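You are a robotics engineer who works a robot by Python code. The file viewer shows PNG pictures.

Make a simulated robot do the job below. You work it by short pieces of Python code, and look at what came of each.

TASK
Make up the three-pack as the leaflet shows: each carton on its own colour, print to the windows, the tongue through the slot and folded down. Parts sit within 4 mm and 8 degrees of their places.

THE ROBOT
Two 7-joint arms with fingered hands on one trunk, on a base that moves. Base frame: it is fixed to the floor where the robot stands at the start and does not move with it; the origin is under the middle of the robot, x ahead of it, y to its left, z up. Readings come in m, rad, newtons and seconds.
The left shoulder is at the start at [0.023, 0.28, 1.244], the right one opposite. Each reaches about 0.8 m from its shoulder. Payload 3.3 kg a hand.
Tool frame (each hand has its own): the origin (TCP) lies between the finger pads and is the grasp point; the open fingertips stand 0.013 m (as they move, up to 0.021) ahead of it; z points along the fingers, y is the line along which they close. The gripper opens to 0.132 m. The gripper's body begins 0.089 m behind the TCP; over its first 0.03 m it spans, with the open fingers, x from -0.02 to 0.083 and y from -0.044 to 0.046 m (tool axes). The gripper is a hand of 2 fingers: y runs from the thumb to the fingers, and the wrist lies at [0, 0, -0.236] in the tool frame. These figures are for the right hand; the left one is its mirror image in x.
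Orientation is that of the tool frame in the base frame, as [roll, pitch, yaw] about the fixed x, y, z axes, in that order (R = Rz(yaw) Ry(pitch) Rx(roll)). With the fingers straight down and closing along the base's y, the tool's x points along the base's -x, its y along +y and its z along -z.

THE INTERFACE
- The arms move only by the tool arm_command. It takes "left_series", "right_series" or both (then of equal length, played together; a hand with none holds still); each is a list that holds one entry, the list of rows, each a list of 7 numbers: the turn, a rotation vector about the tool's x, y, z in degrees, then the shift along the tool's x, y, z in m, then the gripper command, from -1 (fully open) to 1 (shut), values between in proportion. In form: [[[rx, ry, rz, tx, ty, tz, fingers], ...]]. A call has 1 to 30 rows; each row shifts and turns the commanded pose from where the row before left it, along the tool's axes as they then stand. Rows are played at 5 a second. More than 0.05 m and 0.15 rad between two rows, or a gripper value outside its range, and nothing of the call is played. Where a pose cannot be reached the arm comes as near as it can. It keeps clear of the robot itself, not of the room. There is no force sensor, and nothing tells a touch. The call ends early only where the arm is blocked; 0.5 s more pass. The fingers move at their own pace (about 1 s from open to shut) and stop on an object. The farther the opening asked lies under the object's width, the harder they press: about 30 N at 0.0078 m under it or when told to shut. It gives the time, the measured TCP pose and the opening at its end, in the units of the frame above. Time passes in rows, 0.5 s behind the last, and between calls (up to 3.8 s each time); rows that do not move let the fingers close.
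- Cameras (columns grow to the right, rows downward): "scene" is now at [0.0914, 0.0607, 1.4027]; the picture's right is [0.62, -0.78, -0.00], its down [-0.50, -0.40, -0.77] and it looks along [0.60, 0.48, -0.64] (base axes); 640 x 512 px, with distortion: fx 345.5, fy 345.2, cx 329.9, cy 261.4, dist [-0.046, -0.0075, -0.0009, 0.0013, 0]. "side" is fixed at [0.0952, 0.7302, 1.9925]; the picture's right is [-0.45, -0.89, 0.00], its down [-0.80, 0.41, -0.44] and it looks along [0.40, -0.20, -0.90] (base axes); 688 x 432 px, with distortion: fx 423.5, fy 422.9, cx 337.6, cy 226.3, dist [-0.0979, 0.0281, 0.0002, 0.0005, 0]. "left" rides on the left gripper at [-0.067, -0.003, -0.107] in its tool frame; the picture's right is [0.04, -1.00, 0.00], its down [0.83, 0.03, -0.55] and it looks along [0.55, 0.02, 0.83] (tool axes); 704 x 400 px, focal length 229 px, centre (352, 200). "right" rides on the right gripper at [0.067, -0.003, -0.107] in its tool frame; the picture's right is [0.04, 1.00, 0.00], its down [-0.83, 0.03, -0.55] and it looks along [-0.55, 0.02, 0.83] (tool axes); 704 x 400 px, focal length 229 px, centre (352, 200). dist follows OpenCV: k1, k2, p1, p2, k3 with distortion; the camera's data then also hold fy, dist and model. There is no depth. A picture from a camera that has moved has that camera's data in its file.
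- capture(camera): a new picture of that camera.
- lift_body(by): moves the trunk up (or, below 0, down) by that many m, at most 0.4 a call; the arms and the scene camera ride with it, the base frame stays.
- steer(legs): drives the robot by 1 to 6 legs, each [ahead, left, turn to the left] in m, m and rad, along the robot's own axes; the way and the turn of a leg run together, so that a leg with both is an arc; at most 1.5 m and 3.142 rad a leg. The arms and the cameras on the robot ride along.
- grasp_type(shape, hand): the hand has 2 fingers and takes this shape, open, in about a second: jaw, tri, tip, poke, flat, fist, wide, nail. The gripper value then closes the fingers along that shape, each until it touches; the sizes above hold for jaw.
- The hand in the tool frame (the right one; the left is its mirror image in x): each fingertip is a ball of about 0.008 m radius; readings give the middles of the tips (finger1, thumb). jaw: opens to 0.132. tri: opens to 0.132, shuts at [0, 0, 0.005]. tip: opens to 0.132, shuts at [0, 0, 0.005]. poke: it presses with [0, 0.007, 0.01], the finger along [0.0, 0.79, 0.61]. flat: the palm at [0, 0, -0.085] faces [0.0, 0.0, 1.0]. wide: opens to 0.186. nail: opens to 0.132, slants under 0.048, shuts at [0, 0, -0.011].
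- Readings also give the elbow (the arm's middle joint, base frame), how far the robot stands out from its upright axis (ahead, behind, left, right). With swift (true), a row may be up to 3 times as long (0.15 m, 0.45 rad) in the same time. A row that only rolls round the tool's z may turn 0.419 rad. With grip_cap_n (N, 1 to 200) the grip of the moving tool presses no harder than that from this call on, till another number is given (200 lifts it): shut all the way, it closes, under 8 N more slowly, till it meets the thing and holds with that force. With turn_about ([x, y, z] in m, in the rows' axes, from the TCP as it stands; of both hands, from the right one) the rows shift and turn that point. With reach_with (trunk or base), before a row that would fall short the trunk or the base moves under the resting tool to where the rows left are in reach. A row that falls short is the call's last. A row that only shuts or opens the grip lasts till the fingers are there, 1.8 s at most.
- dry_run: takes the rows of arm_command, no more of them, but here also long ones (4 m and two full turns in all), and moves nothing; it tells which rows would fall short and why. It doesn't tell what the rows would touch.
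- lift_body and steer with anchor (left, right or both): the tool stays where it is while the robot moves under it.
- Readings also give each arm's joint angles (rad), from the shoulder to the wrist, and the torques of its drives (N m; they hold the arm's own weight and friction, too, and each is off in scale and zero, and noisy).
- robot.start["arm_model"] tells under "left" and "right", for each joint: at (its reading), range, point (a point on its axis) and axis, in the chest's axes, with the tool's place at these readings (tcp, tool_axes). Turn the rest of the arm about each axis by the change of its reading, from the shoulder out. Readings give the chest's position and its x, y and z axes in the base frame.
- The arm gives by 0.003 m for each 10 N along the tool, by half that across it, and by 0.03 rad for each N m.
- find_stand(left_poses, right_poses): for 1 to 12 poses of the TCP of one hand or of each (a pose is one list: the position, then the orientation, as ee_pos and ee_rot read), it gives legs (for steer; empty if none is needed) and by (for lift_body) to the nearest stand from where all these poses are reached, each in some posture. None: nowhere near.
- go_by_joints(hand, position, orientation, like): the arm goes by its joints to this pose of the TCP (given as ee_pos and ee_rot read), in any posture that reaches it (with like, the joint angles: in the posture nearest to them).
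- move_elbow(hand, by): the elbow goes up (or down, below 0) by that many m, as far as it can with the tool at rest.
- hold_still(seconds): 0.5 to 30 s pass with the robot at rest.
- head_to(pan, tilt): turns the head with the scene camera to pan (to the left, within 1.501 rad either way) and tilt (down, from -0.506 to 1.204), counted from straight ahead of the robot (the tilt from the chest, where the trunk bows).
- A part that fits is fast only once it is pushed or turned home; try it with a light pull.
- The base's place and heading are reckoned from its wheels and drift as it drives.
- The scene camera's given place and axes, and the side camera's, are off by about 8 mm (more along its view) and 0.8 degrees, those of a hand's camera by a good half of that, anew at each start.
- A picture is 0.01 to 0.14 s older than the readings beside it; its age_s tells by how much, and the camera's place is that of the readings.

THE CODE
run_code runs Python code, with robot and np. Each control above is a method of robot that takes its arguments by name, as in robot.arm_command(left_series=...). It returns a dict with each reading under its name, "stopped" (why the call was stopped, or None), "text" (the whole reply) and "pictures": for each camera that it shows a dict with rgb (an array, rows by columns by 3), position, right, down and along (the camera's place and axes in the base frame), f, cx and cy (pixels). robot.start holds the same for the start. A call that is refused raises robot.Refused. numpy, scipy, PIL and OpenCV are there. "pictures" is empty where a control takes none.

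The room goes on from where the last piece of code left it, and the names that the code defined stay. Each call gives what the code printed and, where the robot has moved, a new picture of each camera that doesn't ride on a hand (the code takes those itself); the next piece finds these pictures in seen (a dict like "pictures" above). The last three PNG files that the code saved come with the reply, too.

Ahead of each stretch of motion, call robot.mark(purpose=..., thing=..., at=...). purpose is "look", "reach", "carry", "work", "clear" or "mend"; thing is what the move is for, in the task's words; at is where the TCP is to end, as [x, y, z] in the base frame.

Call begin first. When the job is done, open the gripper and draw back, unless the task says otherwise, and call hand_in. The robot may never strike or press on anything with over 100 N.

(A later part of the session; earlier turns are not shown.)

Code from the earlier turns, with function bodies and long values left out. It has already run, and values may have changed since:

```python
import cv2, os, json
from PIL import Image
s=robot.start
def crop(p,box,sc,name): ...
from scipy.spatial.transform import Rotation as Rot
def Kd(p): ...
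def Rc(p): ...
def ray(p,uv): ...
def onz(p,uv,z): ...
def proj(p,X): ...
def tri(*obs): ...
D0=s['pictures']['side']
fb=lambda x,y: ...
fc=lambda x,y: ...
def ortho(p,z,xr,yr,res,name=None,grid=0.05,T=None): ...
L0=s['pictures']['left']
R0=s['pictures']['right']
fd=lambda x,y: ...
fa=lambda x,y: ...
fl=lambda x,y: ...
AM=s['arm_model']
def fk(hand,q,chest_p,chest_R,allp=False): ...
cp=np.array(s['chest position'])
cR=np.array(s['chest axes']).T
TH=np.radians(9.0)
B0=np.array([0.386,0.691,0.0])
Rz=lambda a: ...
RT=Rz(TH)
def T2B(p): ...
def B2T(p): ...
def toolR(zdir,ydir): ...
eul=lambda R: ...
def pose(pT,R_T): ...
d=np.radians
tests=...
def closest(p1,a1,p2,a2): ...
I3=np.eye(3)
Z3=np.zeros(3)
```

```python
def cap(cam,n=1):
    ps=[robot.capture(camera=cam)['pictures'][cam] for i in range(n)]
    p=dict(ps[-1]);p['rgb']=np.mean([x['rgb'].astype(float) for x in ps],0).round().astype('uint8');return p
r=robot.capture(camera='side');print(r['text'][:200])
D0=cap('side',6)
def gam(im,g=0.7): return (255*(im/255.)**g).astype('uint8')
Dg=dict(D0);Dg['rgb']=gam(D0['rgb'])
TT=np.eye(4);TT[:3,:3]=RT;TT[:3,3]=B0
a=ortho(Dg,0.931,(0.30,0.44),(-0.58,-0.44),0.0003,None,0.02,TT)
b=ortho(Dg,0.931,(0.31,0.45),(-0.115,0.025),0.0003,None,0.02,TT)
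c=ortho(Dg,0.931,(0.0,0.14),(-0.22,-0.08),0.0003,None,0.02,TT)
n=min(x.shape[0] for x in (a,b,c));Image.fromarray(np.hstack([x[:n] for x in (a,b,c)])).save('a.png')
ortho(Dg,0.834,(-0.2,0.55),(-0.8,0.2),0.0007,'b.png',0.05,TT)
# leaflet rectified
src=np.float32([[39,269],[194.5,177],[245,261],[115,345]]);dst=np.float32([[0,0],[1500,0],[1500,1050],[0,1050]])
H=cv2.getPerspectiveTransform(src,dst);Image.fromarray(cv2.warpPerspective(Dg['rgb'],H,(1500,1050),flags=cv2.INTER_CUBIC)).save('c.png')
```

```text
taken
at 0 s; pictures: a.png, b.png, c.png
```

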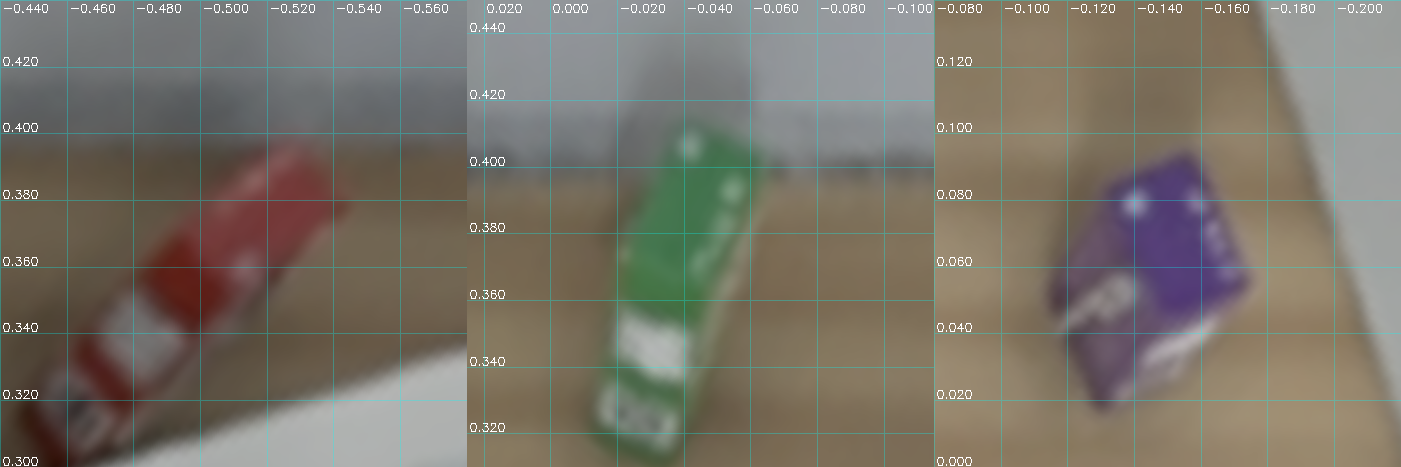

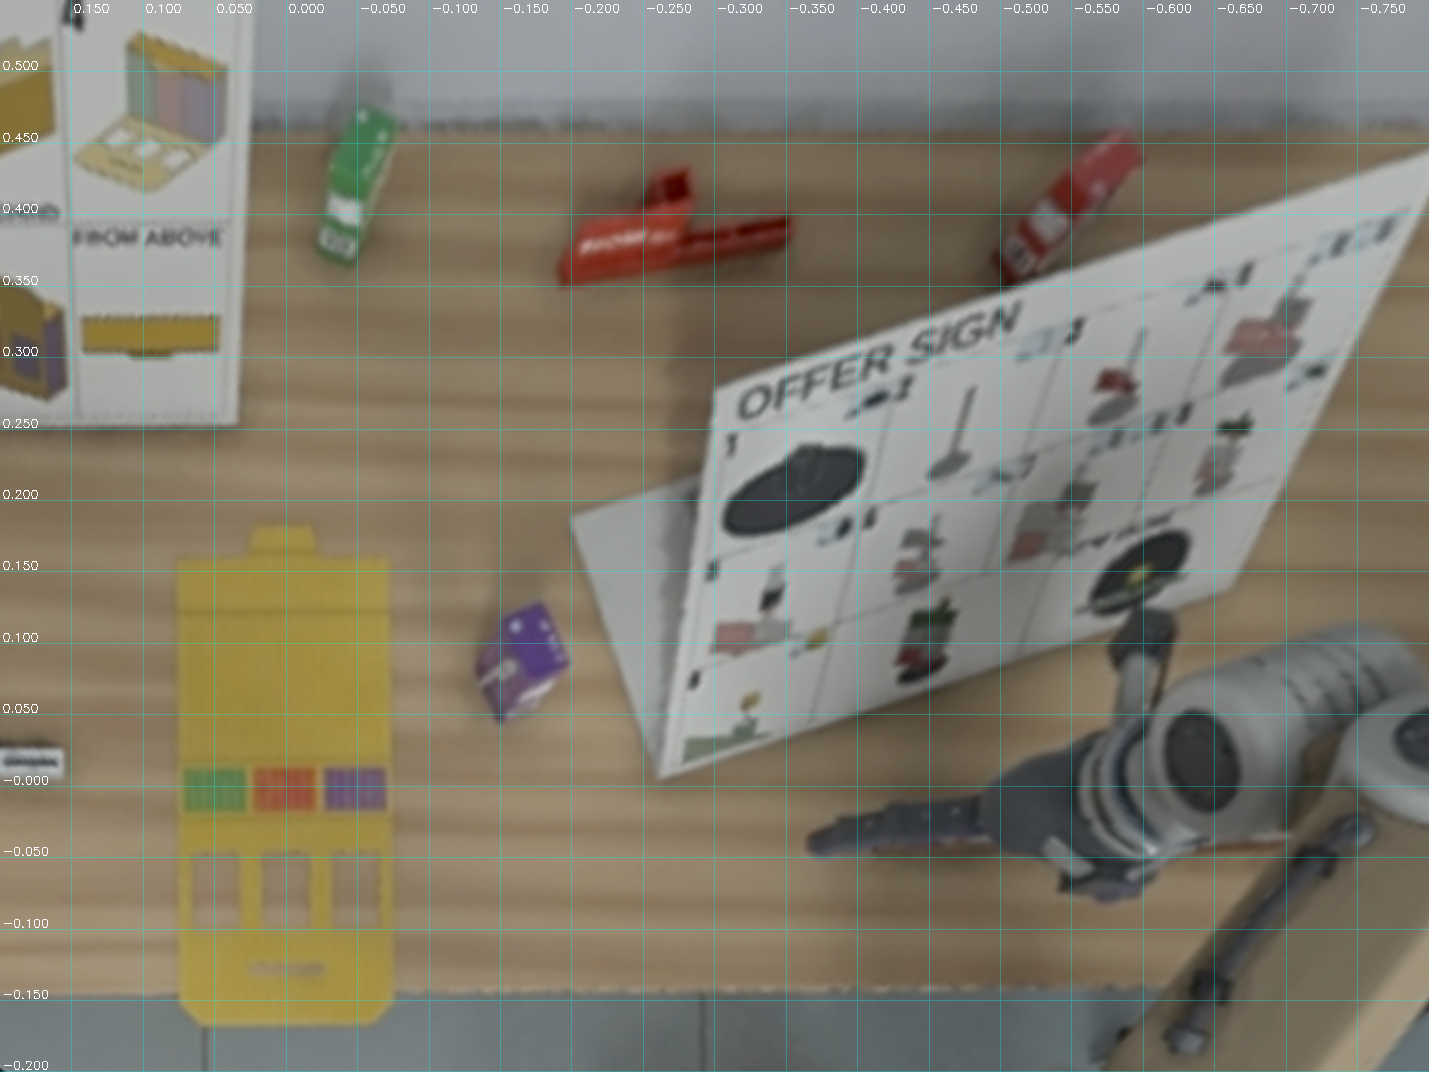

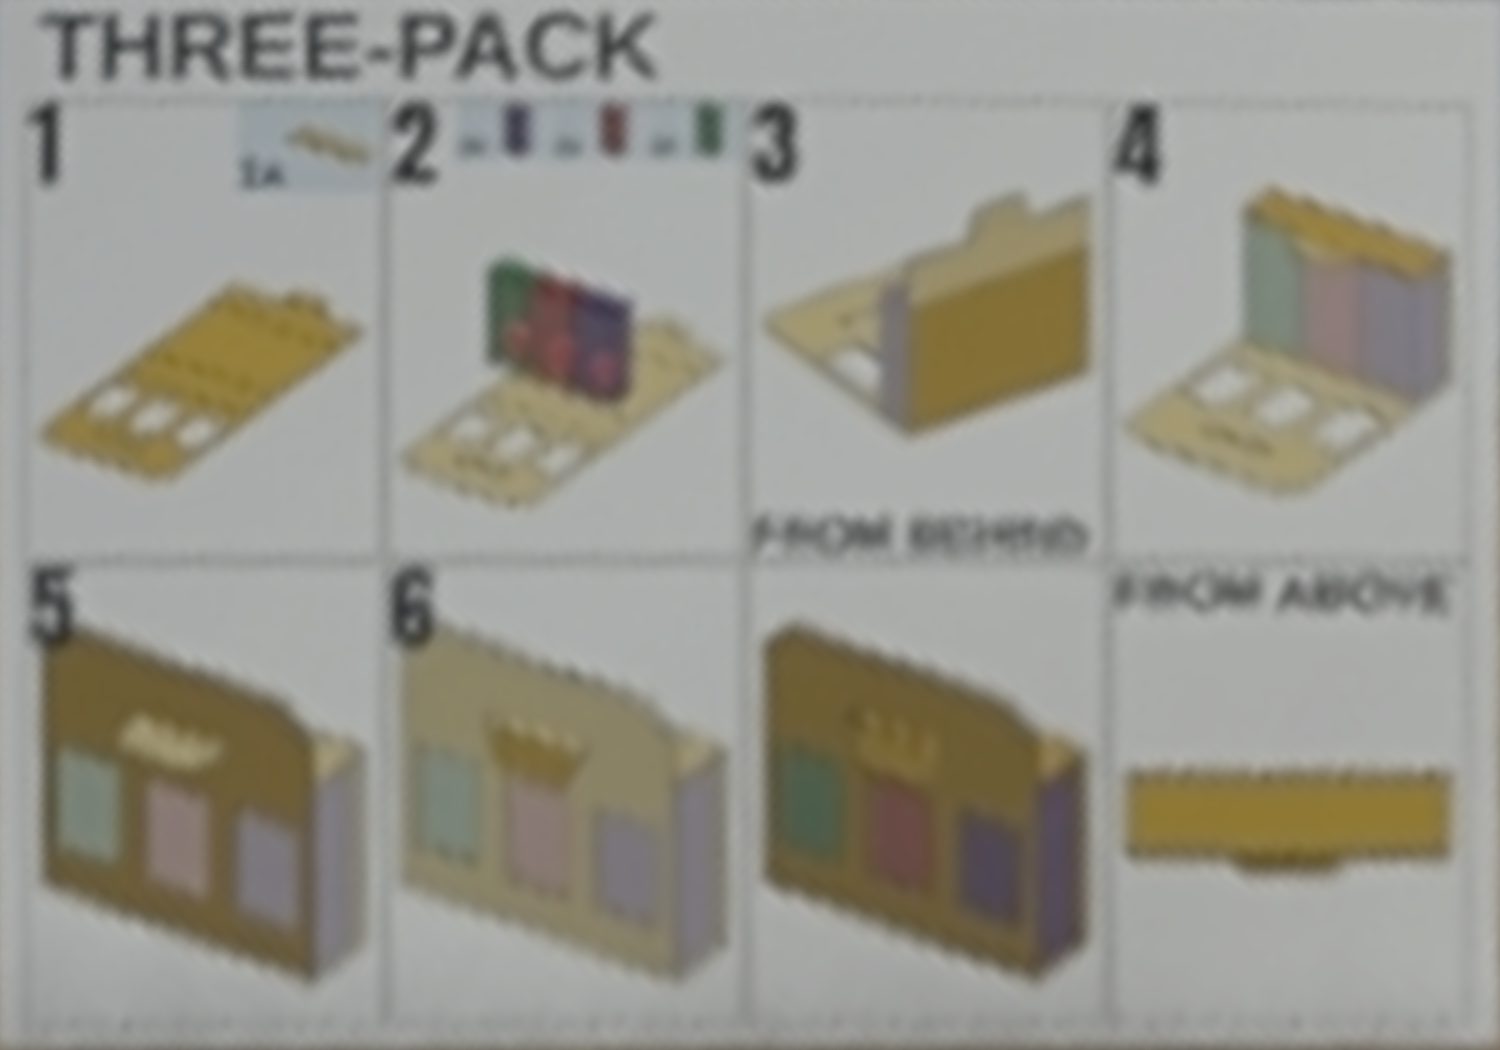

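```python
for x in [0.08,0.1,0.12,0.14]:
    o,v=ray(L0,(600,262));print(x,o+v*(x-o[0])/v[0])
print(tri((D0,fa(770,812)),(L0,(428,330))))
from scipy.optimize import least_squares
def chest_of(st,z=1.2425):
    u,v,hd=st; Rb=Rz(TH+d(hd)); p=T2B([u,v,0])
    return p+Rb@np.array([0.008,0.006,0])+np.array([0,0,z]), Rb@Rz(-0.003)@cR
def ik(hand,P,R,ch,q0,wq=0.01,qref=None):
    rg=np.array(AM[hand]['range']);q0=np.clip(q0,rg[:,0]+.031,rg[:,1]-.031)
    qref=q0 if qref is None else qref
    def f(q):
        p,r=fk(hand,q,*ch);return np.r_[(p-P)*5,Rot.from_matrix(r@R.T).as_rotvec(),wq*(q-qref)]
    r=least_squares(f,q0,bounds=(rg[:,0]+.03,rg[:,1]-.03),xtol=1e-6,ftol=1e-6);e=f(r.x)
    return r.x,np.linalg.norm(e[:3])/5,np.linalg.norm(e[3:6])
def rectdist(P,c0,e1,e2):
    l1=np.linalg.norm(e1);l2=np.linalg.norm(e2);a=e1/l1;b=e2/l2;Q=P-c0
    s1=np.clip(Q@a,0,l1);s2=np.clip(Q@b,0,l2);return np.linalg.norm(Q-np.outer(s1,a)-np.outer(s2,b),axis=1)
SIGN=(np.array([0.007,-0.262,0.836]),np.array([0.133,-0.399,0]),np.array([0.141,0.047,0.266]))
LEAF=(np.array([0.255,0.035,0.836]),np.array([0,0.422,0]),np.array([0.144,0,0.264]))
def spheres(hand,q,ch,opening=0.06):
    P,R,pts,axs=fk(hand,q,*ch,True);sx=1 if hand=='right' else -1
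    S=[]
    for t in np.linspace(0,1,6): S.append((*(pts[1]+(pts[3]-pts[1])*t),0.06))
    for t in np.linspace(0,1,6): S.append((*(pts[3]+(pts[4]-pts[3])*t),0.05))
    for t in np.linspace(0,1,3): S.append((*(pts[4]+(pts[5]-pts[4])*t),0.05))
    for z,r in [(-0.2,0.04),(-0.17,0.04),(-0.14,0.035)]: S.append((*(P+R@[0,0,z]),r))
    for y in [-0.024,0.024]:
        for z in [-0.12,-0.1]: S.append((*(P+R@[0,y,z]),0.023))
    for y in [-0.01,0.01]: S.append((*(P+R@[sx*0.068,y,-0.115]),0.02))
    for sg in [-1,1]:
        for t in np.linspace(0,1,5): S.append((*(P+R@[0,sg*((opening/2+0.008)*(1-t)+t*max(0.035,opening/2)),0.005-0.08*t]),0.009+0.005*t))
    S=np.array(S);S[:,:3]=B2T(S[:,:3]);return S
def clear(hand,q,ch,opening=0.06):
    S=spheres(hand,q,ch,opening);o={}
    for n,ob in (('sign',SIGN),('leaf',LEAF)):
        x=rectdist(S[:,:3],*ob)-S[:,3];o[n]=(round(float(x.min()),3),int(x.argmin()))
    x=0.46-S[:,0]-S[:,3];o['wall']=(round(float(x.min()),3),int(x.argmin()));return o
def RX(xaz,tilt=0):
    # tool x azimuth xaz (T frame), hand leaning toward +x by tilt
    x=np.array([np.cos(d(xaz)),np.sin(d(xaz)),0]);z=np.array([0,0,-1.]);y=np.cross(z,x)
    return toolR(z*np.cos(d(tilt))-x*np.sin(d(tilt)),y)
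qr=np.array(s['right_joint angles'])
def show(hand,pT,R_T,st,q0,z=1.2425,**k):
    ch=chest_of(st,z);q,ep,er=ik(hand,T2B(pT),RT@R_T,ch,q0,**k)
    pts=fk(hand,q,*ch,True)[2]
    print(np.round(q,2),'err %.3f %.3f'%(ep,er),'elbow',B2T(pts[3]).round(2),clear(hand,q,ch));return q
for st in [(-0.32,-0.22,35),(-0.32,-0.22,45)]:
  for tl in [0,10,20]:
    print(st,tl)
    q=show('right',[0.375,-0.52,1.22],RX(133,tl),st,qr)
    q=show('right',[0.375,-0.52,1.12],RX(133,tl),st,q)
    q=show('right',[0.375,-0.52,0.919],RX(133,tl),st,q)
```

```text
0.08 [ 0.08   -0.0623  0.9946]
0.1 [ 0.1    -0.0367  1.0112]
0.12 [ 0.12   -0.0112  1.0278]
0.14 [0.14   0.0144 1.0443]
(array([-0.1229,  0.1947,  0.9968]), [0.0006, 0.0006])
(-0.32, -0.22, 35) 0
[ 2.56  0.9  -2.54  0.88 -1.44  0.42  1.24] err 0.050 0.393 elbow [ 0.09 -0.54  1.39] {'sign': (0.121, 24), 'leaf': (0.503, 23), 'wall': (0.028, 29)}
[ 2.35  0.91 -2.54  0.82 -1.44  0.49  1.2 ] err 0.024 0.207 elbow [ 0.11 -0.53  1.36] {'sign': (0.076, 26), 'leaf': (0.49, 23), 'wall': (0.046, 29)}
[ 1.63  0.77 -2.54  0.37 -1.14  0.86  1.22] err 0.003 0.020 elbow [ 0.15 -0.46  1.23] {'sign': (0.066, 9), 'leaf': (0.468, 11), 'wall': (0.042, 14)}
(-0.32, -0.22, 35) 10
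[ 2.56  0.87 -2.54  0.92 -1.44  0.31  1.26] err 0.046 0.320 elbow [ 0.09 -0.53  1.4 ] {'sign': (0.129, 24), 'leaf': (0.497, 23), 'wall': (0.022, 29)}
[ 2.37  0.89 -2.54  0.91 -1.44  0.36  1.28] err 0.018 0.131 elbow [ 0.11 -0.52  1.37] {'sign': (0.082, 25), 'leaf': (0.481, 23), 'wall': (0.04, 29)}
[ 1.85  0.93 -2.46  0.88 -1.1   0.37  1.44] err 0.000 0.000 elbow [ 0.14 -0.51  1.27] {'sign': (0.063, 14), 'leaf': (0.464, 11), 'wall': (0.048, 29)}
(-0.32, -0.22, 35) 20
[ 2.57  0.85 -2.54  0.99 -1.44  0.2   1.3 ] err 0.044 0.254 elbow [ 0.09 -0.53  1.4 ] {'sign': (0.137, 24), 'leaf': (0.491, 23), 'wall': (0.016, 29)}
[ 2.4   0.88 -2.54  1.06 -1.44  0.2   1.4 ] err 0.016 0.077 elbow [ 0.11 -0.52  1.37] {'sign': (0.085, 25), 'leaf': (0.47, 23), 'wall': (0.037, 29)}
[ 1.93  0.97 -2.49  1.16 -1.08  0.07  1.63] err 0.000 0.000 elbow [ 0.13 -0.52  1.28] {'sign': (0.044, 14), 'leaf': (0.446, 11), 'wall': (0.047, 29)}
(-0.32, -0.22, 45) 0
[ 2.56  1.05 -2.54  0.58 -1.44  0.27  0.99] err 0.110 0.451 elbow [ 0.14 -0.49  1.36] {'sign': (0.169, 22), 'leaf': (0.487, 23), 'wall': (-0.04, 29)}
[ 2.37  1.12 -2.54  0.64 -1.44  0.36  1.03] err 0.077 0.243 elbow [ 0.15 -0.5   1.33] {'sign': (0.109, 22), 'leaf': (0.474, 23), 'wall': (-0.006, 29)}
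[ 1.91  1.19 -2.5   0.73 -1.21  0.54  1.19] err 0.000 0.000 elbow [ 0.17 -0.5   1.26] {'sign': (0.08, 16), 'leaf': (0.479, 23), 'wall': (0.035, 14)}
(-0.32, -0.22, 45) 10
[ 2.53  1.01 -2.54  0.56 -1.44  0.19  0.96] err 0.108 0.358 elbow [ 0.14 -0.48  1.37] {'sign': (0.173, 22), 'leaf': (0.49, 23), 'wall': (-0.046, 29)}
[ 2.39  1.1  -2.54  0.7  -1.44  0.24  1.08] err 0.077 0.160 elbow [ 0.15 -0.49  1.33] {'sign': (0.114, 22), 'leaf': (0.469, 23), 'wall': (-0.013, 29)}
[ 2.14  1.32 -2.53  1.11 -1.22  0.13  1.38] err 0.000 0.000 elbow [ 0.15 -0.53  1.27] {'sign': (0.063, 14), 'leaf': (0.465, 23), 'wall': (0.048, 29)}
(-0.32, -0.22, 45) 20
[ 2.94  0.49 -2.54  2.48 -1.44  0.38  2.88] err 0.255 0.389 elbow [ 0.04 -0.43  1.5 ] {'sign': (0.049, 24), 'leaf': (0.387, 29), 'wall': (0.224, 29)}
[ 2.72  0.64 -2.54  2.48 -1.44  0.22  2.95] err 0.249 0.270 elbow [ 0.09 -0.43  1.45] {'sign': (0.001, 24), 'leaf': (0.371, 29), 'wall': (0.22, 29)}
[ 2.2   1.37 -2.54  1.34 -1.24 -0.15  1.55] err 0.000 0.000 elbow [ 0.14 -0.55  1.27] {'sign': (0.044, 14), 'leaf': (0.454, 23), 'wall': (0.047, 29)}
at 0 s; pictures: none, as the robot has not moved
```

```python
for st in [(-0.32,-0.22,30),(-0.32,-0.19,35),(-0.32,-0.25,25)]:
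    print(st);q=qr
    for p,tl,az in [([0.05,-0.3,1.19],10,170),([0.2,-0.40,1.17],30,150),([0.32,-0.47,1.11],35,138),([0.36,-0.505,1.04],25,133),([0.375,-0.52,0.97],20,133),([0.375,-0.52,0.919],20,133),([0.36,-0.505,1.04],20,133)]:
        q=show('right',p,RX(az,tl),st,q)
for st in [(-0.33,0.08,35),(-0.33,0.08,30)]:
    print('B2',st);q2=q
    for nm,p,tl,az in [('',[0.2,-0.1,1.05],20,170),('',[0.1,-0.05,1.03],20,220),('red',[0,0,0.921],20,270),('',[0.0,0,1.0],20,270),('',[0.04,-0.1,1.0],0,230),('purp',[0.069,-0.151,0.919],0,204),('',[0.04,-0.1,1.0],0,150),('pp',[0,-0.049,0.921],0,90),('',[0.2,-0.04,1.02],10,130),('green',[0.386,-0.042,0.919],12,155),('',[0.2,0.0,1.02],10,130),('gp',[0,0.049,0.921],12,90),('tongue',[0.17,0,0.845],0,180)]:
        print(nm,end=' ');q2=show('right',p,RX(az,tl),st,q2)
```

```text
(-0.32, -0.22, 30)
[ 2.72  0.57 -1.87  2.21 -1.44  0.83  2.2 ] err 0.000 0.000 elbow [ 0.01 -0.51  1.47] {'sign': (0.122, 29), 'leaf': (0.443, 29), 'wall': (0.393, 5)}
[ 2.79  0.57 -2.43  2.12 -1.44  0.36  2.15] err 0.000 0.000 elbow [ 0.01 -0.52  1.47] {'sign': (0.058, 29), 'leaf': (0.436, 29), 'wall': (0.23, 29)}
[ 2.44  0.68 -2.54  1.65 -1.44  0.04  1.94] err 0.000 0.000 elbow [ 0.07 -0.51  1.41] {'sign': (0.04, 25), 'leaf': (0.431, 23), 'wall': (0.103, 29)}
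[ 2.21  0.75 -2.54  1.25 -1.29  0.14  1.7 ] err 0.000 0.000 elbow [ 0.1  -0.51  1.35] {'sign': (0.036, 22), 'leaf': (0.444, 23), 'wall': (0.062, 29)}
[ 1.99  0.77 -2.54  1.04 -1.12  0.23  1.6 ] err 0.000 0.000 elbow [ 0.12 -0.51  1.31] {'sign': (0.059, 16), 'leaf': (0.453, 11), 'wall': (0.047, 29)}
[ 1.86  0.77 -2.52  1.01 -1.02  0.2   1.65] err 0.000 0.000 elbow [ 0.12 -0.5   1.28] {'sign': (0.044, 14), 'leaf': (0.442, 11), 'wall': (0.047, 29)}
[ 2.19  0.75 -2.53  1.13 -1.29  0.25  1.59] err 0.000 0.000 elbow [ 0.1  -0.51  1.35] {'sign': (0.042, 22), 'leaf': (0.449, 23), 'wall': (0.062, 29)}
(-0.32, -0.19, 35)
[ 2.91  0.73 -1.97  2.38 -1.44  0.92  2.24] err 0.000 0.000 elbow [ 0.01 -0.51  1.47] {'sign': (0.122, 29), 'leaf': (0.443, 29), 'wall': (0.387, 5)}
[ 2.94  0.64 -2.54  2.34 -1.44  0.35  2.3 ] err 0.025 0.044 elbow [ 0.01 -0.49  1.48] {'sign': (0.05, 29), 'leaf': (0.418, 29), 'wall': (0.239, 29)}
[ 2.51  0.97 -2.54  1.63 -1.44 -0.1   1.77] err 0.043 0.108 elbow [ 0.09 -0.52  1.37] {'sign': (0.046, 22), 'leaf': (0.413, 23), 'wall': (0.071, 29)}
[ 2.35  1.02 -2.54  1.35 -1.4  -0.01  1.61] err 0.000 0.000 elbow [ 0.11 -0.52  1.34] {'sign': (0.036, 22), 'leaf': (0.444, 23), 'wall': (0.062, 29)}
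[ 2.12  1.03 -2.54  1.16 -1.19  0.09  1.51] err 0.000 0.000 elbow [ 0.12 -0.51  1.31] {'sign': (0.059, 16), 'leaf': (0.456, 23), 'wall': (0.047, 29)}
[ 1.96  1.03 -2.52  1.14 -1.06  0.08  1.56] err 0.000 0.000 elbow [ 0.13 -0.51  1.28] {'sign': (0.044, 14), 'leaf': (0.446, 11), 'wall': (0.047, 29)}
[ 2.33  1.01 -2.52  1.23 -1.4   0.09  1.51] err 0.000 0.000 elbow [ 0.11 -0.52  1.34] {'sign': (0.042, 22), 'leaf': (0.449, 23), 'wall': (0.062, 29)}
(-0.32, -0.25, 25)
[ 2.61  0.4  -1.83  2.02 -1.44  0.77  2.13] err 0.000 0.000 elbow [-0.01 -0.51  1.48] {'sign': (0.122, 29), 'leaf': (0.443, 29), 'wall': (0.394, 29)}
[ 2.62  0.42 -2.29  1.94 -1.44  0.37  2.12] err 0.000 0.000 elbow [ 0.   -0.52  1.47] {'sign': (0.058, 29), 'leaf': (0.436, 29), 'wall': (0.23, 29)}
[ 2.34  0.43 -2.54  1.48 -1.33  0.16  1.95] err 0.000 0.000 elbow [ 0.06 -0.5   1.41] {'sign': (0.04, 25), 'leaf': (0.431, 23), 'wall': (0.103, 29)}
[ 2.09  0.49 -2.54  1.06 -1.23  0.29  1.72] err 0.000 0.000 elbow [ 0.09 -0.5   1.35] {'sign': (0.036, 22), 'leaf': (0.444, 23), 'wall': (0.062, 29)}
[ 1.87  0.5  -2.54  0.82 -1.1   0.38  1.62] err 0.000 0.000 elbow [ 0.11 -0.5   1.3 ] {'sign': (0.059, 16), 'leaf': (0.447, 11), 'wall': (0.047, 29)}
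[ 1.75  0.5  -2.52  0.78 -1.02  0.35  1.66] err 0.000 0.000 elbow [ 0.11 -0.49  1.26] {'sign': (0.044, 14), 'leaf': (0.437, 11), 'wall': (0.047, 29)}
[ 2.05  0.49 -2.52  0.92 -1.25  0.4   1.6 ] err 0.000 0.000 elbow [ 0.09 -0.5   1.34] {'sign': (0.042, 22), 'leaf': (0.449, 23), 'wall': (0.062, 29)}
B2 (-0.33, 0.08, 35)
 [ 2.64  1.05 -2.47  2.29 -1.42  0.05  1.82] err 0.000 0.000 elbow [ 0.07 -0.28  1.37] {'sign': (0.075, 27), 'leaf': (0.163, 29), 'wall': (0.243, 29)}
 [ 2.76  1.19 -2.54  2.48 -1.21  0.16  1.08] err 0.019 0.113 elbow [ 0.06 -0.31  1.35] {'sign': (0.112, 19), 'leaf': (0.208, 24), 'wall': (0.306, 24)}
red [ 2.1   1.11 -2.54  2.48 -0.72 -0.19  0.14] err 0.023 0.121 elbow [ 0.11 -0.26  1.29] {'sign': (0.108, 9), 'leaf': (0.202, 24), 'wall': (0.295, 5)}
 [ 2.51  1.06 -2.54  2.48 -0.85  0.24  0.32] err 0.031 0.186 elbow [ 0.08 -0.27  1.35] {'sign': (0.132, 22), 'leaf': (0.23, 24), 'wall': (0.319, 5)}
 [ 2.62  1.12 -2.54  2.48 -1.27  0.35  0.93] err 0.018 0.108 elbow [ 0.07 -0.29  1.35] {'sign': (0.096, 28), 'leaf': (0.263, 24), 'wall': (0.327, 14)}
purp [ 2.4   1.49 -2.54  2.48 -1.44 -0.08  1.14] err 0.001 0.003 elbow [ 0.05 -0.35  1.25] {'sign': (0.038, 28), 'leaf': (0.254, 29), 'wall': (0.334, 11)}
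 [ 2.62  1.12 -2.54  2.48 -1.27  0.35  2.33] err 0.018 0.107 elbow [ 0.07 -0.29  1.35] {'sign': (0.108, 24), 'leaf': (0.243, 29), 'wall': (0.327, 14)}
pp [ 2.19  1.43 -2.54  2.48 -1.04 -0.1   2.97] err 0.040 0.308 elbow [ 0.06 -0.33  1.26] {'sign': (0.08, 14), 'leaf': (0.217, 29), 'wall': (0.338, 11)}
 [ 2.35  0.75 -2.42  1.93 -1.28  0.3   2.47] err 0.000 0.000 elbow [ 0.1  -0.18  1.38] {'sign': (0.15, 28), 'leaf': (0.111, 29), 'wall': (0.221, 29)}
green [ 1.78  0.52 -2.54  0.8  -0.96  0.49  1.47] err 0.000 0.001 elbow [ 0.14 -0.09  1.27] {'sign': (0.149, 5), 'leaf': (0.022, 20), 'wall': (0.048, 29)}
 [ 2.25  0.65 -2.31  1.83 -1.3   0.32  2.5 ] err 0.000 0.000 elbow [ 0.11 -0.15  1.38] {'sign': (0.189, 28), 'leaf': (0.1, 29), 'wall': (0.221, 29)}
gp [ 1.68  0.41 -1.98  1.54 -1.44  0.49  2.97] err 0.061 0.475 elbow [ 0.13 -0.05  1.26] {'sign': (0.165, 4), 'leaf': (0.163, 30), 'wall': (0.27, 14)}
tongue [ 1.74  0.8  -2.24  1.77 -1.   -0.    1.55] err 0.000 0.000 elbow [ 0.14 -0.17  1.26] {'sign': (0.105, 5), 'leaf': (0.076, 29), 'wall': (0.24, 11)}
B2 (-0.33, 0.08, 30)
 [ 2.53  0.91 -2.43  2.18 -1.31  0.06  1.78] err 0.000 0.000 elbow [ 0.05 -0.27  1.39] {'sign': (0.075, 27), 'leaf': (0.163, 29), 'wall': (0.243, 29)}
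 [ 2.67  1.01 -2.54  2.48 -1.03  0.07  1.13] err 0.010 0.058 elbow [ 0.03 -0.3   1.38] {'sign': (0.114, 19), 'leaf': (0.216, 24), 'wall': (0.316, 24)}
red [ 2.09  0.92 -2.54  2.48 -0.64 -0.23  0.21] err 0.013 0.069 elbow [ 0.09 -0.25  1.31] {'sign': (0.127, 9), 'leaf': (0.211, 24), 'wall': (0.308, 5)}
 [ 2.48  0.89 -2.54  2.48 -0.71  0.17  0.36] err 0.022 0.128 elbow [ 0.06 -0.27  1.38] {'sign': (0.137, 22), 'leaf': (0.239, 24), 'wall': (0.341, 5)}
 [ 2.57  0.95 -2.54  2.48 -1.11  0.29  0.98] err 0.009 0.052 elbow [ 0.05 -0.28  1.38] {'sign': (0.099, 27), 'leaf': (0.271, 24), 'wall': (0.349, 14)}
purp [ 2.29  1.26 -2.54  2.4  -1.24 -0.07  1.13] err 0.000 0.000 elbow [ 0.05 -0.34  1.29] {'sign': (0.037, 28), 'leaf': (0.255, 29), 'wall': (0.336, 11)}
 [ 2.57  0.95 -2.54  2.48 -1.11  0.29  2.37] err 0.009 0.052 elbow [ 0.05 -0.28  1.38] {'sign': (0.111, 24), 'leaf': (0.251, 29), 'wall': (0.349, 14)}
pp [ 2.15  1.27 -2.54  2.48 -0.91 -0.14  2.97] err 0.036 0.314 elbow [ 0.05 -0.33  1.28] {'sign': (0.089, 14), 'leaf': (0.224, 29), 'wall': (0.349, 5)}
 [ 2.32  0.58 -2.46  1.82 -1.16  0.36  2.44] err 0.000 0.000 elbow [ 0.08 -0.17  1.4 ] {'sign': (0.15, 28), 'leaf': (0.111, 29), 'wall': (0.221, 29)}
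green [ 1.62  0.28 -2.54  0.38 -1.02  0.67  1.32] err 0.002 0.015 elbow [ 0.11 -0.06  1.23] {'sign': (0.141, 5), 'leaf': (0.023, 20), 'wall': (0.05, 29)}
 [ 2.15  0.53 -2.21  1.69 -1.34  0.33  2.42] err 0.000 0.000 elbow [ 0.09 -0.14  1.37] {'sign': (0.189, 28), 'leaf': (0.1, 29), 'wall': (0.221, 29)}
gp [ 1.71  0.2  -2.05  1.41 -1.44  0.55  2.97] err 0.055 0.425 elbow [ 0.1  -0.03  1.27] {'sign': (0.189, 4), 'leaf': (0.17, 29), 'wall': (0.286, 14)}
tongue [ 1.79  0.6  -2.36  1.67 -0.89  0.1   1.56] err 0.000 0.000 elbow [ 0.12 -0.15  1.27] {'sign': (0.124, 8), 'leaf': (0.076, 29), 'wall': (0.24, 14)}
at 0 s; pictures: none, as the robot has not moved
```

```python
for st,z in [((-0.32,-0.24,28),1.2425),((-0.32,-0.22,30),1.30)]:
    print(st,z);q=qr
    for nm,p,tl,az in [('',[0.05,-0.3,1.19],10,170),('',[0.2,-0.42,1.18],30,150),('',[0.33,-0.49,1.12],33,138),('',[0.37,-0.515,1.04],23,133),('red',[0.375,-0.52,0.919],18,133),('',[0.37,-0.515,1.03],18,133),
       ('',[0.35,-0.38,1.04],18,145),('',[0.31,-0.24,1.05],20,170),('',[0.24,-0.12,1.06],22,200),('',[0.12,-0.05,1.05],20,235),('',[0.0,0,0.99],18,270),('place',[0,0,0.921],18,270),('',[0,-0.02,1.0],10,290),('',[0.069,-0.151,1.0],0,384),('purp',[0.069,-0.151,0.919],0,384),('',[0.03,-0.1,0.96],0,330),('pp',[0,-0.049,0.921],0,270)]:
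        print(nm,end=' ');q=show('right',p,RX(az,tl),st,q,z)
ql=np.array(s['left_joint angles'])
def LX(caz,tilt=0): # left hand: camera azimuth caz, leaning toward the camera by tilt
    return RX(caz+180,-tilt)
print('left')
q=ql
for st,nm,p,tl,az in [((-0.32,-0.2,-30),'',[0.05,0,1.12],10,100),((-0.32,-0.2,-30),'',[0.25,-0.04,1.05],20,140),((-0.32,-0.2,-30),'',[0.386,-0.042,0.98],12,155),((-0.32,-0.2,-30),'green',[0.386,-0.042,0.919],12,155),((-0.35,-0.04,-20),'',[0.2,0.03,1.0],12,120),((-0.35,-0.04,-20),'gp',[0,0.049,0.921],12,90),((-0.35,-0.04,-20),'tongue',[0.168,0,0.845],0,0),((-0.35,-0.04,-20),'tongue',[0.168,0,0.845],0,180)]:
    print(nm,end=' ');q=show('left',p,LX(az,tl),st,q)
```

```text
(-0.32, -0.24, 28) 1.2425
 [ 2.66  0.48 -1.84  2.11 -1.44  0.79  2.18] err 0.000 0.000 elbow [ 0.   -0.51  1.48] {'sign': (0.122, 29), 'leaf': (0.443, 29), 'wall': (0.394, 29)}
 [ 2.77  0.53 -2.4   2.05 -1.44  0.38  2.1 ] err 0.000 0.000 elbow [-0.   -0.53  1.48] {'sign': (0.066, 29), 'leaf': (0.456, 29), 'wall': (0.23, 29)}
 [ 2.41  0.6  -2.54  1.49 -1.39  0.12  1.83] err 0.000 0.000 elbow [ 0.07 -0.52  1.41] {'sign': (0.047, 24), 'leaf': (0.45, 23), 'wall': (0.094, 29)}
 [ 2.12  0.63 -2.54  1.05 -1.25  0.27  1.62] err 0.000 0.000 elbow [ 0.1  -0.51  1.35] {'sign': (0.044, 22), 'leaf': (0.454, 23), 'wall': (0.052, 29)}
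red [ 1.8   0.64 -2.51  0.88 -1.02  0.31  1.64] err 0.000 0.000 elbow [ 0.12 -0.5   1.27] {'sign': (0.048, 14), 'leaf': (0.444, 11), 'wall': (0.047, 29)}
 [ 2.06  0.62 -2.54  0.91 -1.25  0.39  1.53] err 0.000 0.000 elbow [ 0.11 -0.5   1.34] {'sign': (0.047, 22), 'leaf': (0.458, 23), 'wall': (0.052, 29)}
 [ 2.06  0.41 -2.42  1.02 -1.27  0.38  1.62] err 0.000 0.000 elbow [ 0.1  -0.44  1.35] {'sign': (0.056, 22), 'leaf': (0.351, 23), 'wall': (0.078, 29)}
 [ 2.08  0.21 -2.31  1.14 -1.19  0.35  1.55] err 0.000 0.000 elbow [ 0.08 -0.38  1.36] {'sign': (0.04, 22), 'leaf': (0.233, 29), 'wall': (0.133, 29)}
 [ 2.13  0.06 -2.21  1.28 -1.05  0.31  1.37] err 0.000 0.000 elbow [ 0.06 -0.35  1.38] {'sign': (0.043, 22), 'leaf': (0.166, 29), 'wall': (0.196, 24)}
 [ 2.16  0.   -2.1   1.51 -0.89  0.3   1.11] err 0.000 0.000 elbow [ 0.04 -0.33  1.39] {'sign': (0.094, 22), 'leaf': (0.209, 24), 'wall': (0.299, 24)}
 [ 2.07 -0.19 -2.11  1.53 -0.7   0.3   0.76] err 0.000 0.000 elbow [ 0.02 -0.28  1.36] {'sign': (0.148, 22), 'leaf': (0.255, 24), 'wall': (0.38, 5)}
place [ 1.91 -0.23 -2.2   1.47 -0.64  0.17  0.72] err 0.000 0.000 elbow [ 0.03 -0.27  1.32] {'sign': (0.137, 22), 'leaf': (0.225, 24), 'wall': (0.373, 5)}
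 [ 2.15 -0.26 -2.21  1.42 -0.65  0.58  0.42] err 0.000 0.000 elbow [ 0.   -0.27  1.38] {'sign': (0.136, 22), 'leaf': (0.263, 24), 'wall': (0.396, 14)}
 [ 2.36 -0.12 -2.54  1.75 -0.43  0.61 -1.24] err 0.000 0.000 elbow [ 0.   -0.32  1.43] {'sign': (0.038, 30), 'leaf': (0.268, 22), 'wall': (0.305, 23)}
purp [ 2.11 -0.13 -2.54  1.69 -0.5   0.42 -1.29] err 0.000 0.000 elbow [ 0.03 -0.3   1.37] {'sign': (0.037, 33), 'leaf': (0.235, 22), 'wall': (0.305, 23)}
 [ 2.1  -0.18 -2.26  1.57 -0.78  0.51 -0.35] err 0.000 0.000 elbow [ 0.02 -0.29  1.37] {'sign': (0.071, 23), 'leaf': (0.25, 24), 'wall': (0.346, 22)}
pp [ 1.86 -0.34 -2.11  1.25 -1.03  0.44  0.55] err 0.000 0.000 elbow [ 0.01 -0.25  1.3 ] {'sign': (0.127, 22), 'leaf': (0.237, 24), 'wall': (0.395, 5)}
(-0.32, -0.22, 30) 1.3
 [ 2.5   0.63 -1.75  2.37 -1.44  0.66  2.39] err 0.000 0.000 elbow [ 0.05 -0.5   1.5 ] {'sign': (0.122, 29), 'leaf': (0.443, 29), 'wall': (0.35, 5)}
 [ 2.7   0.69 -2.44  2.25 -1.44  0.21  2.24] err 0.000 0.000 elbow [ 0.03 -0.53  1.5 ] {'sign': (0.066, 29), 'leaf': (0.456, 29), 'wall': (0.23, 29)}
 [ 2.34  0.78 -2.54  1.62 -1.37 -0.05  1.9 ] err 0.000 0.000 elbow [ 0.09 -0.53  1.43] {'sign': (0.047, 24), 'leaf': (0.45, 23), 'wall': (0.094, 29)}
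 [ 2.05  0.78 -2.54  1.16 -1.16  0.14  1.67] err 0.000 0.000 elbow [ 0.11 -0.51  1.38] {'sign': (0.044, 22), 'leaf': (0.454, 23), 'wall': (0.052, 29)}
red [ 1.67  0.72 -2.52  0.87 -0.88  0.27  1.66] err 0.000 0.000 elbow [ 0.13 -0.49  1.3 ] {'sign': (0.048, 14), 'leaf': (0.446, 11), 'wall': (0.047, 29)}
 [ 2.01  0.77 -2.54  1.04 -1.14  0.27  1.59] err 0.000 0.000 elbow [ 0.12 -0.51  1.37] {'sign': (0.047, 22), 'leaf': (0.458, 23), 'wall': (0.052, 29)}
 [ 2.    0.57 -2.42  1.19 -1.17  0.24  1.71] err 0.000 0.000 elbow [ 0.12 -0.45  1.39] {'sign': (0.056, 22), 'leaf': (0.351, 23), 'wall': (0.078, 29)}
 [ 2.02  0.35 -2.33  1.33 -1.1   0.18  1.64] err 0.000 0.000 elbow [ 0.11 -0.39  1.4 ] {'sign': (0.04, 22), 'leaf': (0.233, 29), 'wall': (0.133, 29)}
 [ 2.05  0.19 -2.24  1.47 -0.98  0.13  1.45] err 0.000 0.000 elbow [ 0.09 -0.34  1.41] {'sign': (0.043, 22), 'leaf': (0.166, 29), 'wall': (0.196, 24)}
 [ 2.07  0.09 -2.16  1.67 -0.84  0.11  1.16] err 0.000 0.000 elbow [ 0.07 -0.32  1.42] {'sign': (0.094, 22), 'leaf': (0.209, 24), 'wall': (0.299, 24)}
 [ 1.96 -0.13 -2.18  1.64 -0.65  0.11  0.77] err 0.000 0.000 elbow [ 0.05 -0.26  1.39] {'sign': (0.148, 22), 'leaf': (0.255, 24), 'wall': (0.355, 5)}
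place [ 1.78 -0.18 -2.28  1.53 -0.59  0.02  0.7 ] err 0.000 0.000 elbow [ 0.05 -0.24  1.34] {'sign': (0.137, 22), 'leaf': (0.225, 24), 'wall': (0.353, 5)}
 [ 2.03 -0.19 -2.25  1.55 -0.63  0.38  0.44] err 0.000 0.000 elbow [ 0.03 -0.25  1.41] {'sign': (0.136, 22), 'leaf': (0.263, 24), 'wall': (0.372, 5)}
 [ 2.21 -0.03 -2.54  1.84 -0.51  0.39 -1.27] err 0.000 0.000 elbow [ 0.04 -0.3   1.45] {'sign': (0.038, 30), 'leaf': (0.268, 22), 'wall': (0.305, 23)}
purp [ 1.94 -0.04 -2.54  1.73 -0.57  0.23 -1.34] err 0.000 0.000 elbow [ 0.07 -0.28  1.38] {'sign': (0.037, 33), 'leaf': (0.235, 22), 'wall': (0.305, 23)}
 [ 1.94 -0.09 -2.26  1.65 -0.83  0.3  -0.37] err 0.000 0.000 elbow [ 0.05 -0.27  1.38] {'sign': (0.071, 23), 'leaf': (0.25, 24), 'wall': (0.346, 5)}
pp [ 1.7  -0.24 -2.11  1.33 -1.04  0.23  0.55] err 0.000 0.000 elbow [ 0.03 -0.23  1.32] {'sign': (0.127, 22), 'leaf': (0.237, 24), 'wall': (0.367, 5)}
left
 [ 0.32  2.54 -0.09  2.48 -0.65  0.74  0.27] err 0.004 0.023 elbow [-0.11  0.2   1.48] {'sign': (0.219, 24), 'leaf': (0.27, 24), 'wall': (0.358, 14)}
 [-0.36  2.42  0.04  2.01 -0.52  0.28  0.78] err 0.000 0.000 elbow [0.03 0.14 1.44] {'sign': (0.159, 31), 'leaf': (0.086, 24), 'wall': (0.175, 24)}
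 [-1.12  2.54  0.49  1.02 -0.78  0.6   0.65] err 0.000 0.001 elbow [0.12 0.05 1.32] {'sign': (0.233, 11), 'leaf': (0.024, 19), 'wall': (0.048, 24)}
green [-1.12  2.54  0.24  1.22 -0.39  0.46  0.91] err 0.012 0.053 elbow [0.13 0.06 1.32] {'sign': (0.215, 11), 'leaf': (0.015, 18), 'wall': (0.057, 24)}
 [-1.12  2.54  1.04  1.6  -1.02  0.27  0.33] err 0.008 0.057 elbow [0.04 0.27 1.34] {'sign': (0.239, 32), 'leaf': (0.091, 24), 'wall': (0.222, 24)}
gp [-1.12  2.54  0.84  2.32 -0.78 -0.11  0.34] err 0.001 0.006 elbow [0.04 0.28 1.33] {'sign': (0.285, 24), 'leaf': (0.222, 24), 'wall': (0.356, 5)}
tongue [-1.12  2.54  0.59  1.85 -0.49  0.08 -1.62] err 0.084 0.310 elbow [0.04 0.28 1.33] {'sign': (0.263, 26), 'leaf': (0.112, 29), 'wall': (0.24, 23)}
tongue [-1.12  2.54  0.59  1.85 -0.49  0.08  1.52] err 0.084 0.310 elbow [0.04 0.28 1.33] {'sign': (0.263, 31), 'leaf': (0.112, 24), 'wall': (0.29, 14)}
at 0 s; pictures: none, as the robot has not moved
```

```python
from scipy.interpolate import CubicSpline, PchipInterpolator
from scipy.spatial.transform import RotationSpline, Slerp
ST={k:v for k,v in s.items() if k not in('pictures','arm_model')}
GR={'left':-1.0,'right':-1.0}
def upd(r):
    for k,v in r.items():
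        if k!='pictures': ST[k]=v
    return r
def cur(h): return np.array(ST[h+'_ee_pos'],float),Rot.from_euler('xyz',ST[h+'_ee_rot']).as_matrix()
def gval(w,full=0.132): return float(np.clip(1-2*w/full,-1,1))
def densify(P0,R0,g0,wps,step=0.035,rstep=0.12,smooth=True,ease=True,nrows=None):
    Ps=[P0]+[np.array(w[0],float) for w in wps];Rs=[R0]+[w[1] for w in wps];gs=[g0]
    for w in wps: gs.append(w[2] if len(w)>2 and w[2] is not None else gs[-1])
    c=[0]
    for i in range(len(wps)):
        sp=wps[i][3] if len(wps[i])>3 else step
        c.append(c[-1]+max(np.linalg.norm(Ps[i+1]-Ps[i])/sp,Rot.from_matrix(Rs[i].T@Rs[i+1]).magnitude()/rstep,1e-3))
    c=np.array(c);Ps=np.array(Ps)
    fp=PchipInterpolator(c,Ps) if smooth and len(c)>2 else (lambda t:np.stack([np.interp(t,c,Ps[:,k]) for k in range(3)],-1))
    fr=Slerp(c,Rot.from_matrix(np.array(Rs)))
    n=nrows or max(1,int(np.ceil(c[-1]+(1.0 if ease and c[-1]>1.5 else 0))))
    while True:
        w=np.ones(n)
        if ease and n>2: w[0]=w[-1]=0.5
        t=np.clip(np.cumsum(w)/w.sum()*c[-1],0,c[-1])
        P=fp(t);R=fr(t).as_matrix();g=np.interp(t,c,gs)
        Pa=np.vstack([P0,P]);Ra=np.concatenate([[R0],R])
        ok=np.linalg.norm(np.diff(Pa,axis=0),axis=1).max()<0.0485 and max(Rot.from_matrix(Ra[i].T@Ra[i+1]).magnitude() for i in range(n))<0.147
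        if ok: break
        n+=1
    return [(P[i],R[i],float(g[i])) for i in range(n)]
def torows(P0,R0,seq):
    rows=[];P,R=P0,R0
    for p,r,g in seq:
        rows.append([float(x) for x in np.r_[np.degrees(Rot.from_matrix(R.T@r).as_rotvec()),R.T@(p-P),g]]);P,R=p,r
    return rows
def W(pT,R_T,g=None,sp=None):
    w=(T2B(pT),RT@R_T,g)
    return w+(sp,) if sp else w
def dry(h,wps,st=None,z=None,**k):
    P0,R0=cur(h)
    if st is not None:
        c1=chest_of(st,z);c0=(np.array(ST['chest position']),np.array(ST['chest axes']).T)
        M=c0[1]@c1[1].T
        wps=[(M@(w[0]-c1[0])+c0[0],M@w[1])+tuple(w[2:]) for w in wps]
    seq=[(w[0],w[1],GR[h]) for w in wps]
    r=robot.dry_run(**{h+'_series':[torows(P0,R0,seq)]});return r['text']
entry=[W([0.05,-0.3,1.21],RX(170,10)),W([0.2,-0.42,1.18],RX(150,30)),W([0.33,-0.49,1.12],RX(138,33)),W([0.37,-0.515,1.04],RX(133,23)),W([0.375,-0.52,0.919],RX(133,18)),W([0.37,-0.515,1.03],RX(133,18)),
W([0.35,-0.38,1.04],RX(145,18)),W([0.31,-0.24,1.05],RX(170,20)),W([0.24,-0.12,1.06],RX(200,22)),W([0.12,-0.05,1.05],RX(235,20)),W([0,0,0.99],RX(270,18)),W([0,0,0.921],RX(270,18))]
rest=[W([0,-0.02,1.0],RX(290,10)),W([0.069,-0.151,1.0],RX(24,0)),W([0.069,-0.151,0.919],RX(24,0)),W([0.03,-0.1,0.96],RX(330,0)),W([0,-0.049,0.921],RX(270,0))]
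for st,z in [((-0.32,-0.22,30),1.2425),((-0.32,-0.22,30),1.30),((-0.33,-0.2,30),1.30)]:
    print(st,z,dry('right',entry+rest,st,z))
```

```text
(-0.32, -0.22, 30) 1.2425 every row is in reach
right fingertips at the last pose, as now bent (base frame): [[0.296, 0.021, 0.918], [0.424, -0.053, 0.918]]
(-0.32, -0.22, 30) 1.3 every row is in reach
right fingertips at the last pose, as now bent (base frame): [[0.296, 0.021, 0.86], [0.424, -0.052, 0.86]]
(-0.33, -0.2, 30) 1.3 every row is in reach
right fingertips at the last pose, as now bent (base frame): [[0.294, -0.001, 0.86], [0.423, -0.075, 0.86]]
at 0 s; pictures: scene, side
```

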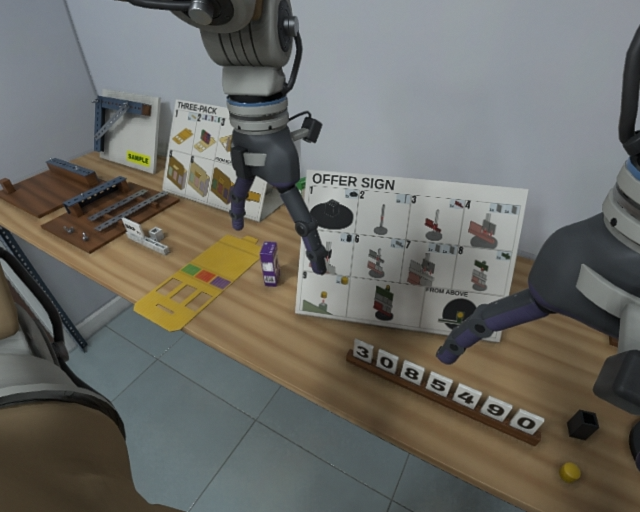

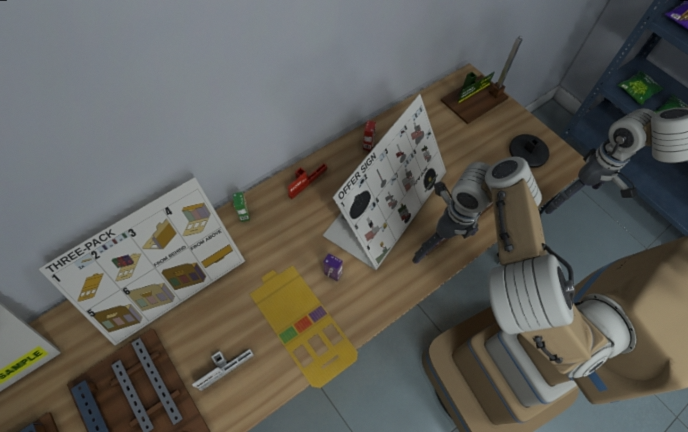

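```python
def leg_to(st):
    x,y,h=ST['robot x, y, heading'];p=T2B([st[0],st[1],0]);th=TH+d(st[2])-h
    dd=Rz(-h)@(p-np.array([x,y,0]));k=(th/2)/np.sin(th/2) if abs(th)>1e-6 else 1
    a=Rz(-th/2)@dd*k;return [float(a[0]),float(a[1]),float(th)]
def stand():
    x,y,h=ST['robot x, y, heading'];p=B2T([x,y,0]);return (round(p[0],4),round(p[1],4),round(np.degrees(h-TH),2))
def mark(p,t,atT): robot.mark(purpose=p,thing=t,at=[float(x) for x in T2B(atT)])
mark('reach','red carton',[0.375,-0.52,0.919])
lg=leg_to((-0.43,-0.28,30));print(lg)
r=upd(robot.steer(legs=[lg]));print(r['text']);print(stand())
r=upd(robot.head_to(pan=-0.15,tilt=0.85))
```

```text
[0.12586869628849595, 0.33400186088703454, 0.6776784082777885]
time: 2.7
left_ee_pos: [0.0469, 0.8213, 1.1468]
left_ee_rot: [-3.139, -0.002, -2.454]
left_gripper_width: 0.1321
left_shape: jaw
left_fingertips: [[-0.001, 0.0742, 0.0046], [-0.0002, -0.0752, 0.0052]]
left_joint angles: [-0.286, 2.557, 0.541, 2.004, -1.086, 0.819, -2.059]
left_joint torques: [8.78, 4.95, 3.45, -3.9, 0.1, -0.03, 0.06]
left_elbow: [-0.1698, 0.7566, 1.4784]
right_ee_pos: [0.2183, 0.5396, 1.1772]
right_ee_rot: [-3.137, -0.001, -2.458]
right_gripper_width: 0.1319
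right_shape: jaw
right_fingertips: [[-0.0005, 0.0739, 0.0056], [-0.0001, -0.0739, 0.0053]]
right_joint angles: [2.445, -0.218, -1.627, 1.398, -1.463, 0.867, 1.642]
right_joint torques: [8.55, 6.68, 3.4, -2.78, -0.07, -0.06, -0.01]
right_elbow: [0.2859, 0.3316, 1.4522]
trunk travel left (down, up): [-0.525, 0.236]
robot x, y, heading: [0.0076, 0.349, 0.684]
stands out: [0.42, 0.31, 0.506, 0.339]
chest position: [0.0117, 0.3543, 1.2438]
chest axes: [[0.7748, 0.632, -0.0176], [-0.6321, 0.7748, -0.0025], [0.0121, 0.0131, 0.9998]]
head pan, tilt: [0.674, 0.693]
(np.float64(-0.4272), np.float64(-0.2786), np.float64(30.19))
at 4 s; pictures: scene, side
```

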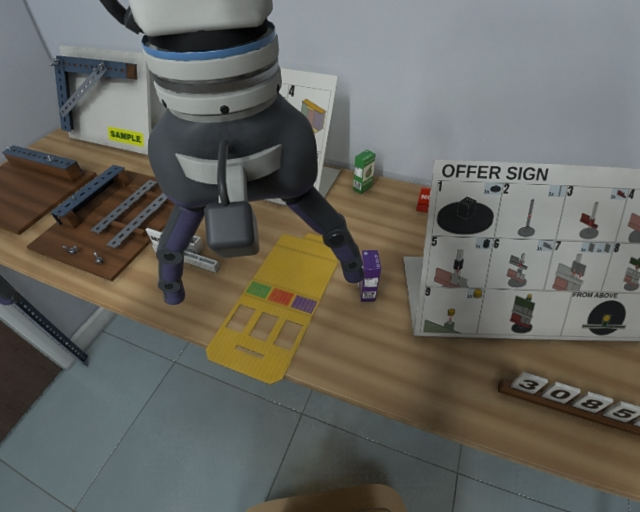

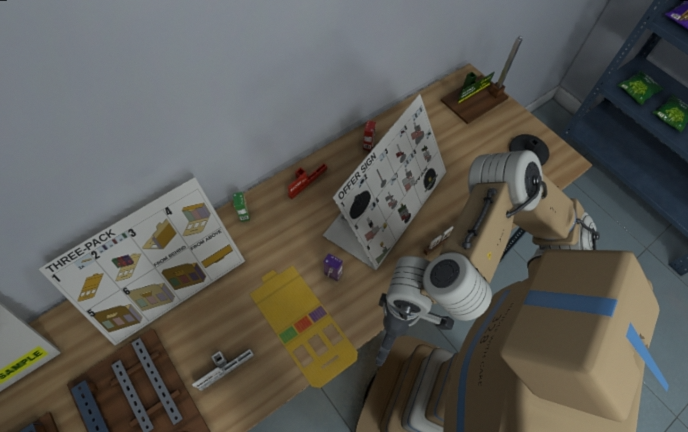

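```python
LOG={}
def snap(name,cams=('right','scene'),n=3):
    o={}
    for c in cams:
        p=cap(c,n);p['st']={k:ST[k] for k in ST if k!='text'};LOG[name+'_'+c]=p;o[c]=p
    return o
o=snap('s1',('right','scene','left'))
crop(o['right'],(0,0,704,400),2,'a.png')
lg=leg_to((-0.32,-0.22,30.19));lg[2]=0.0;print(lg)
r=upd(robot.steer(legs=[lg]));print(r['stopped'],stand(),r['chest position'])
o=snap('s2',('right','scene','left'))
crop(o['right'],(0,0,704,400),2,'b.png')
```

```text
[0.12219581503171419, -0.0029230641126707724, 0.0]
None (np.float64(-0.3173), np.float64(-0.2202), np.float64(30.3)) [0.1081, 0.4275, 1.2426]
at 6 s; pictures: scene, side, a.png, b.png
```

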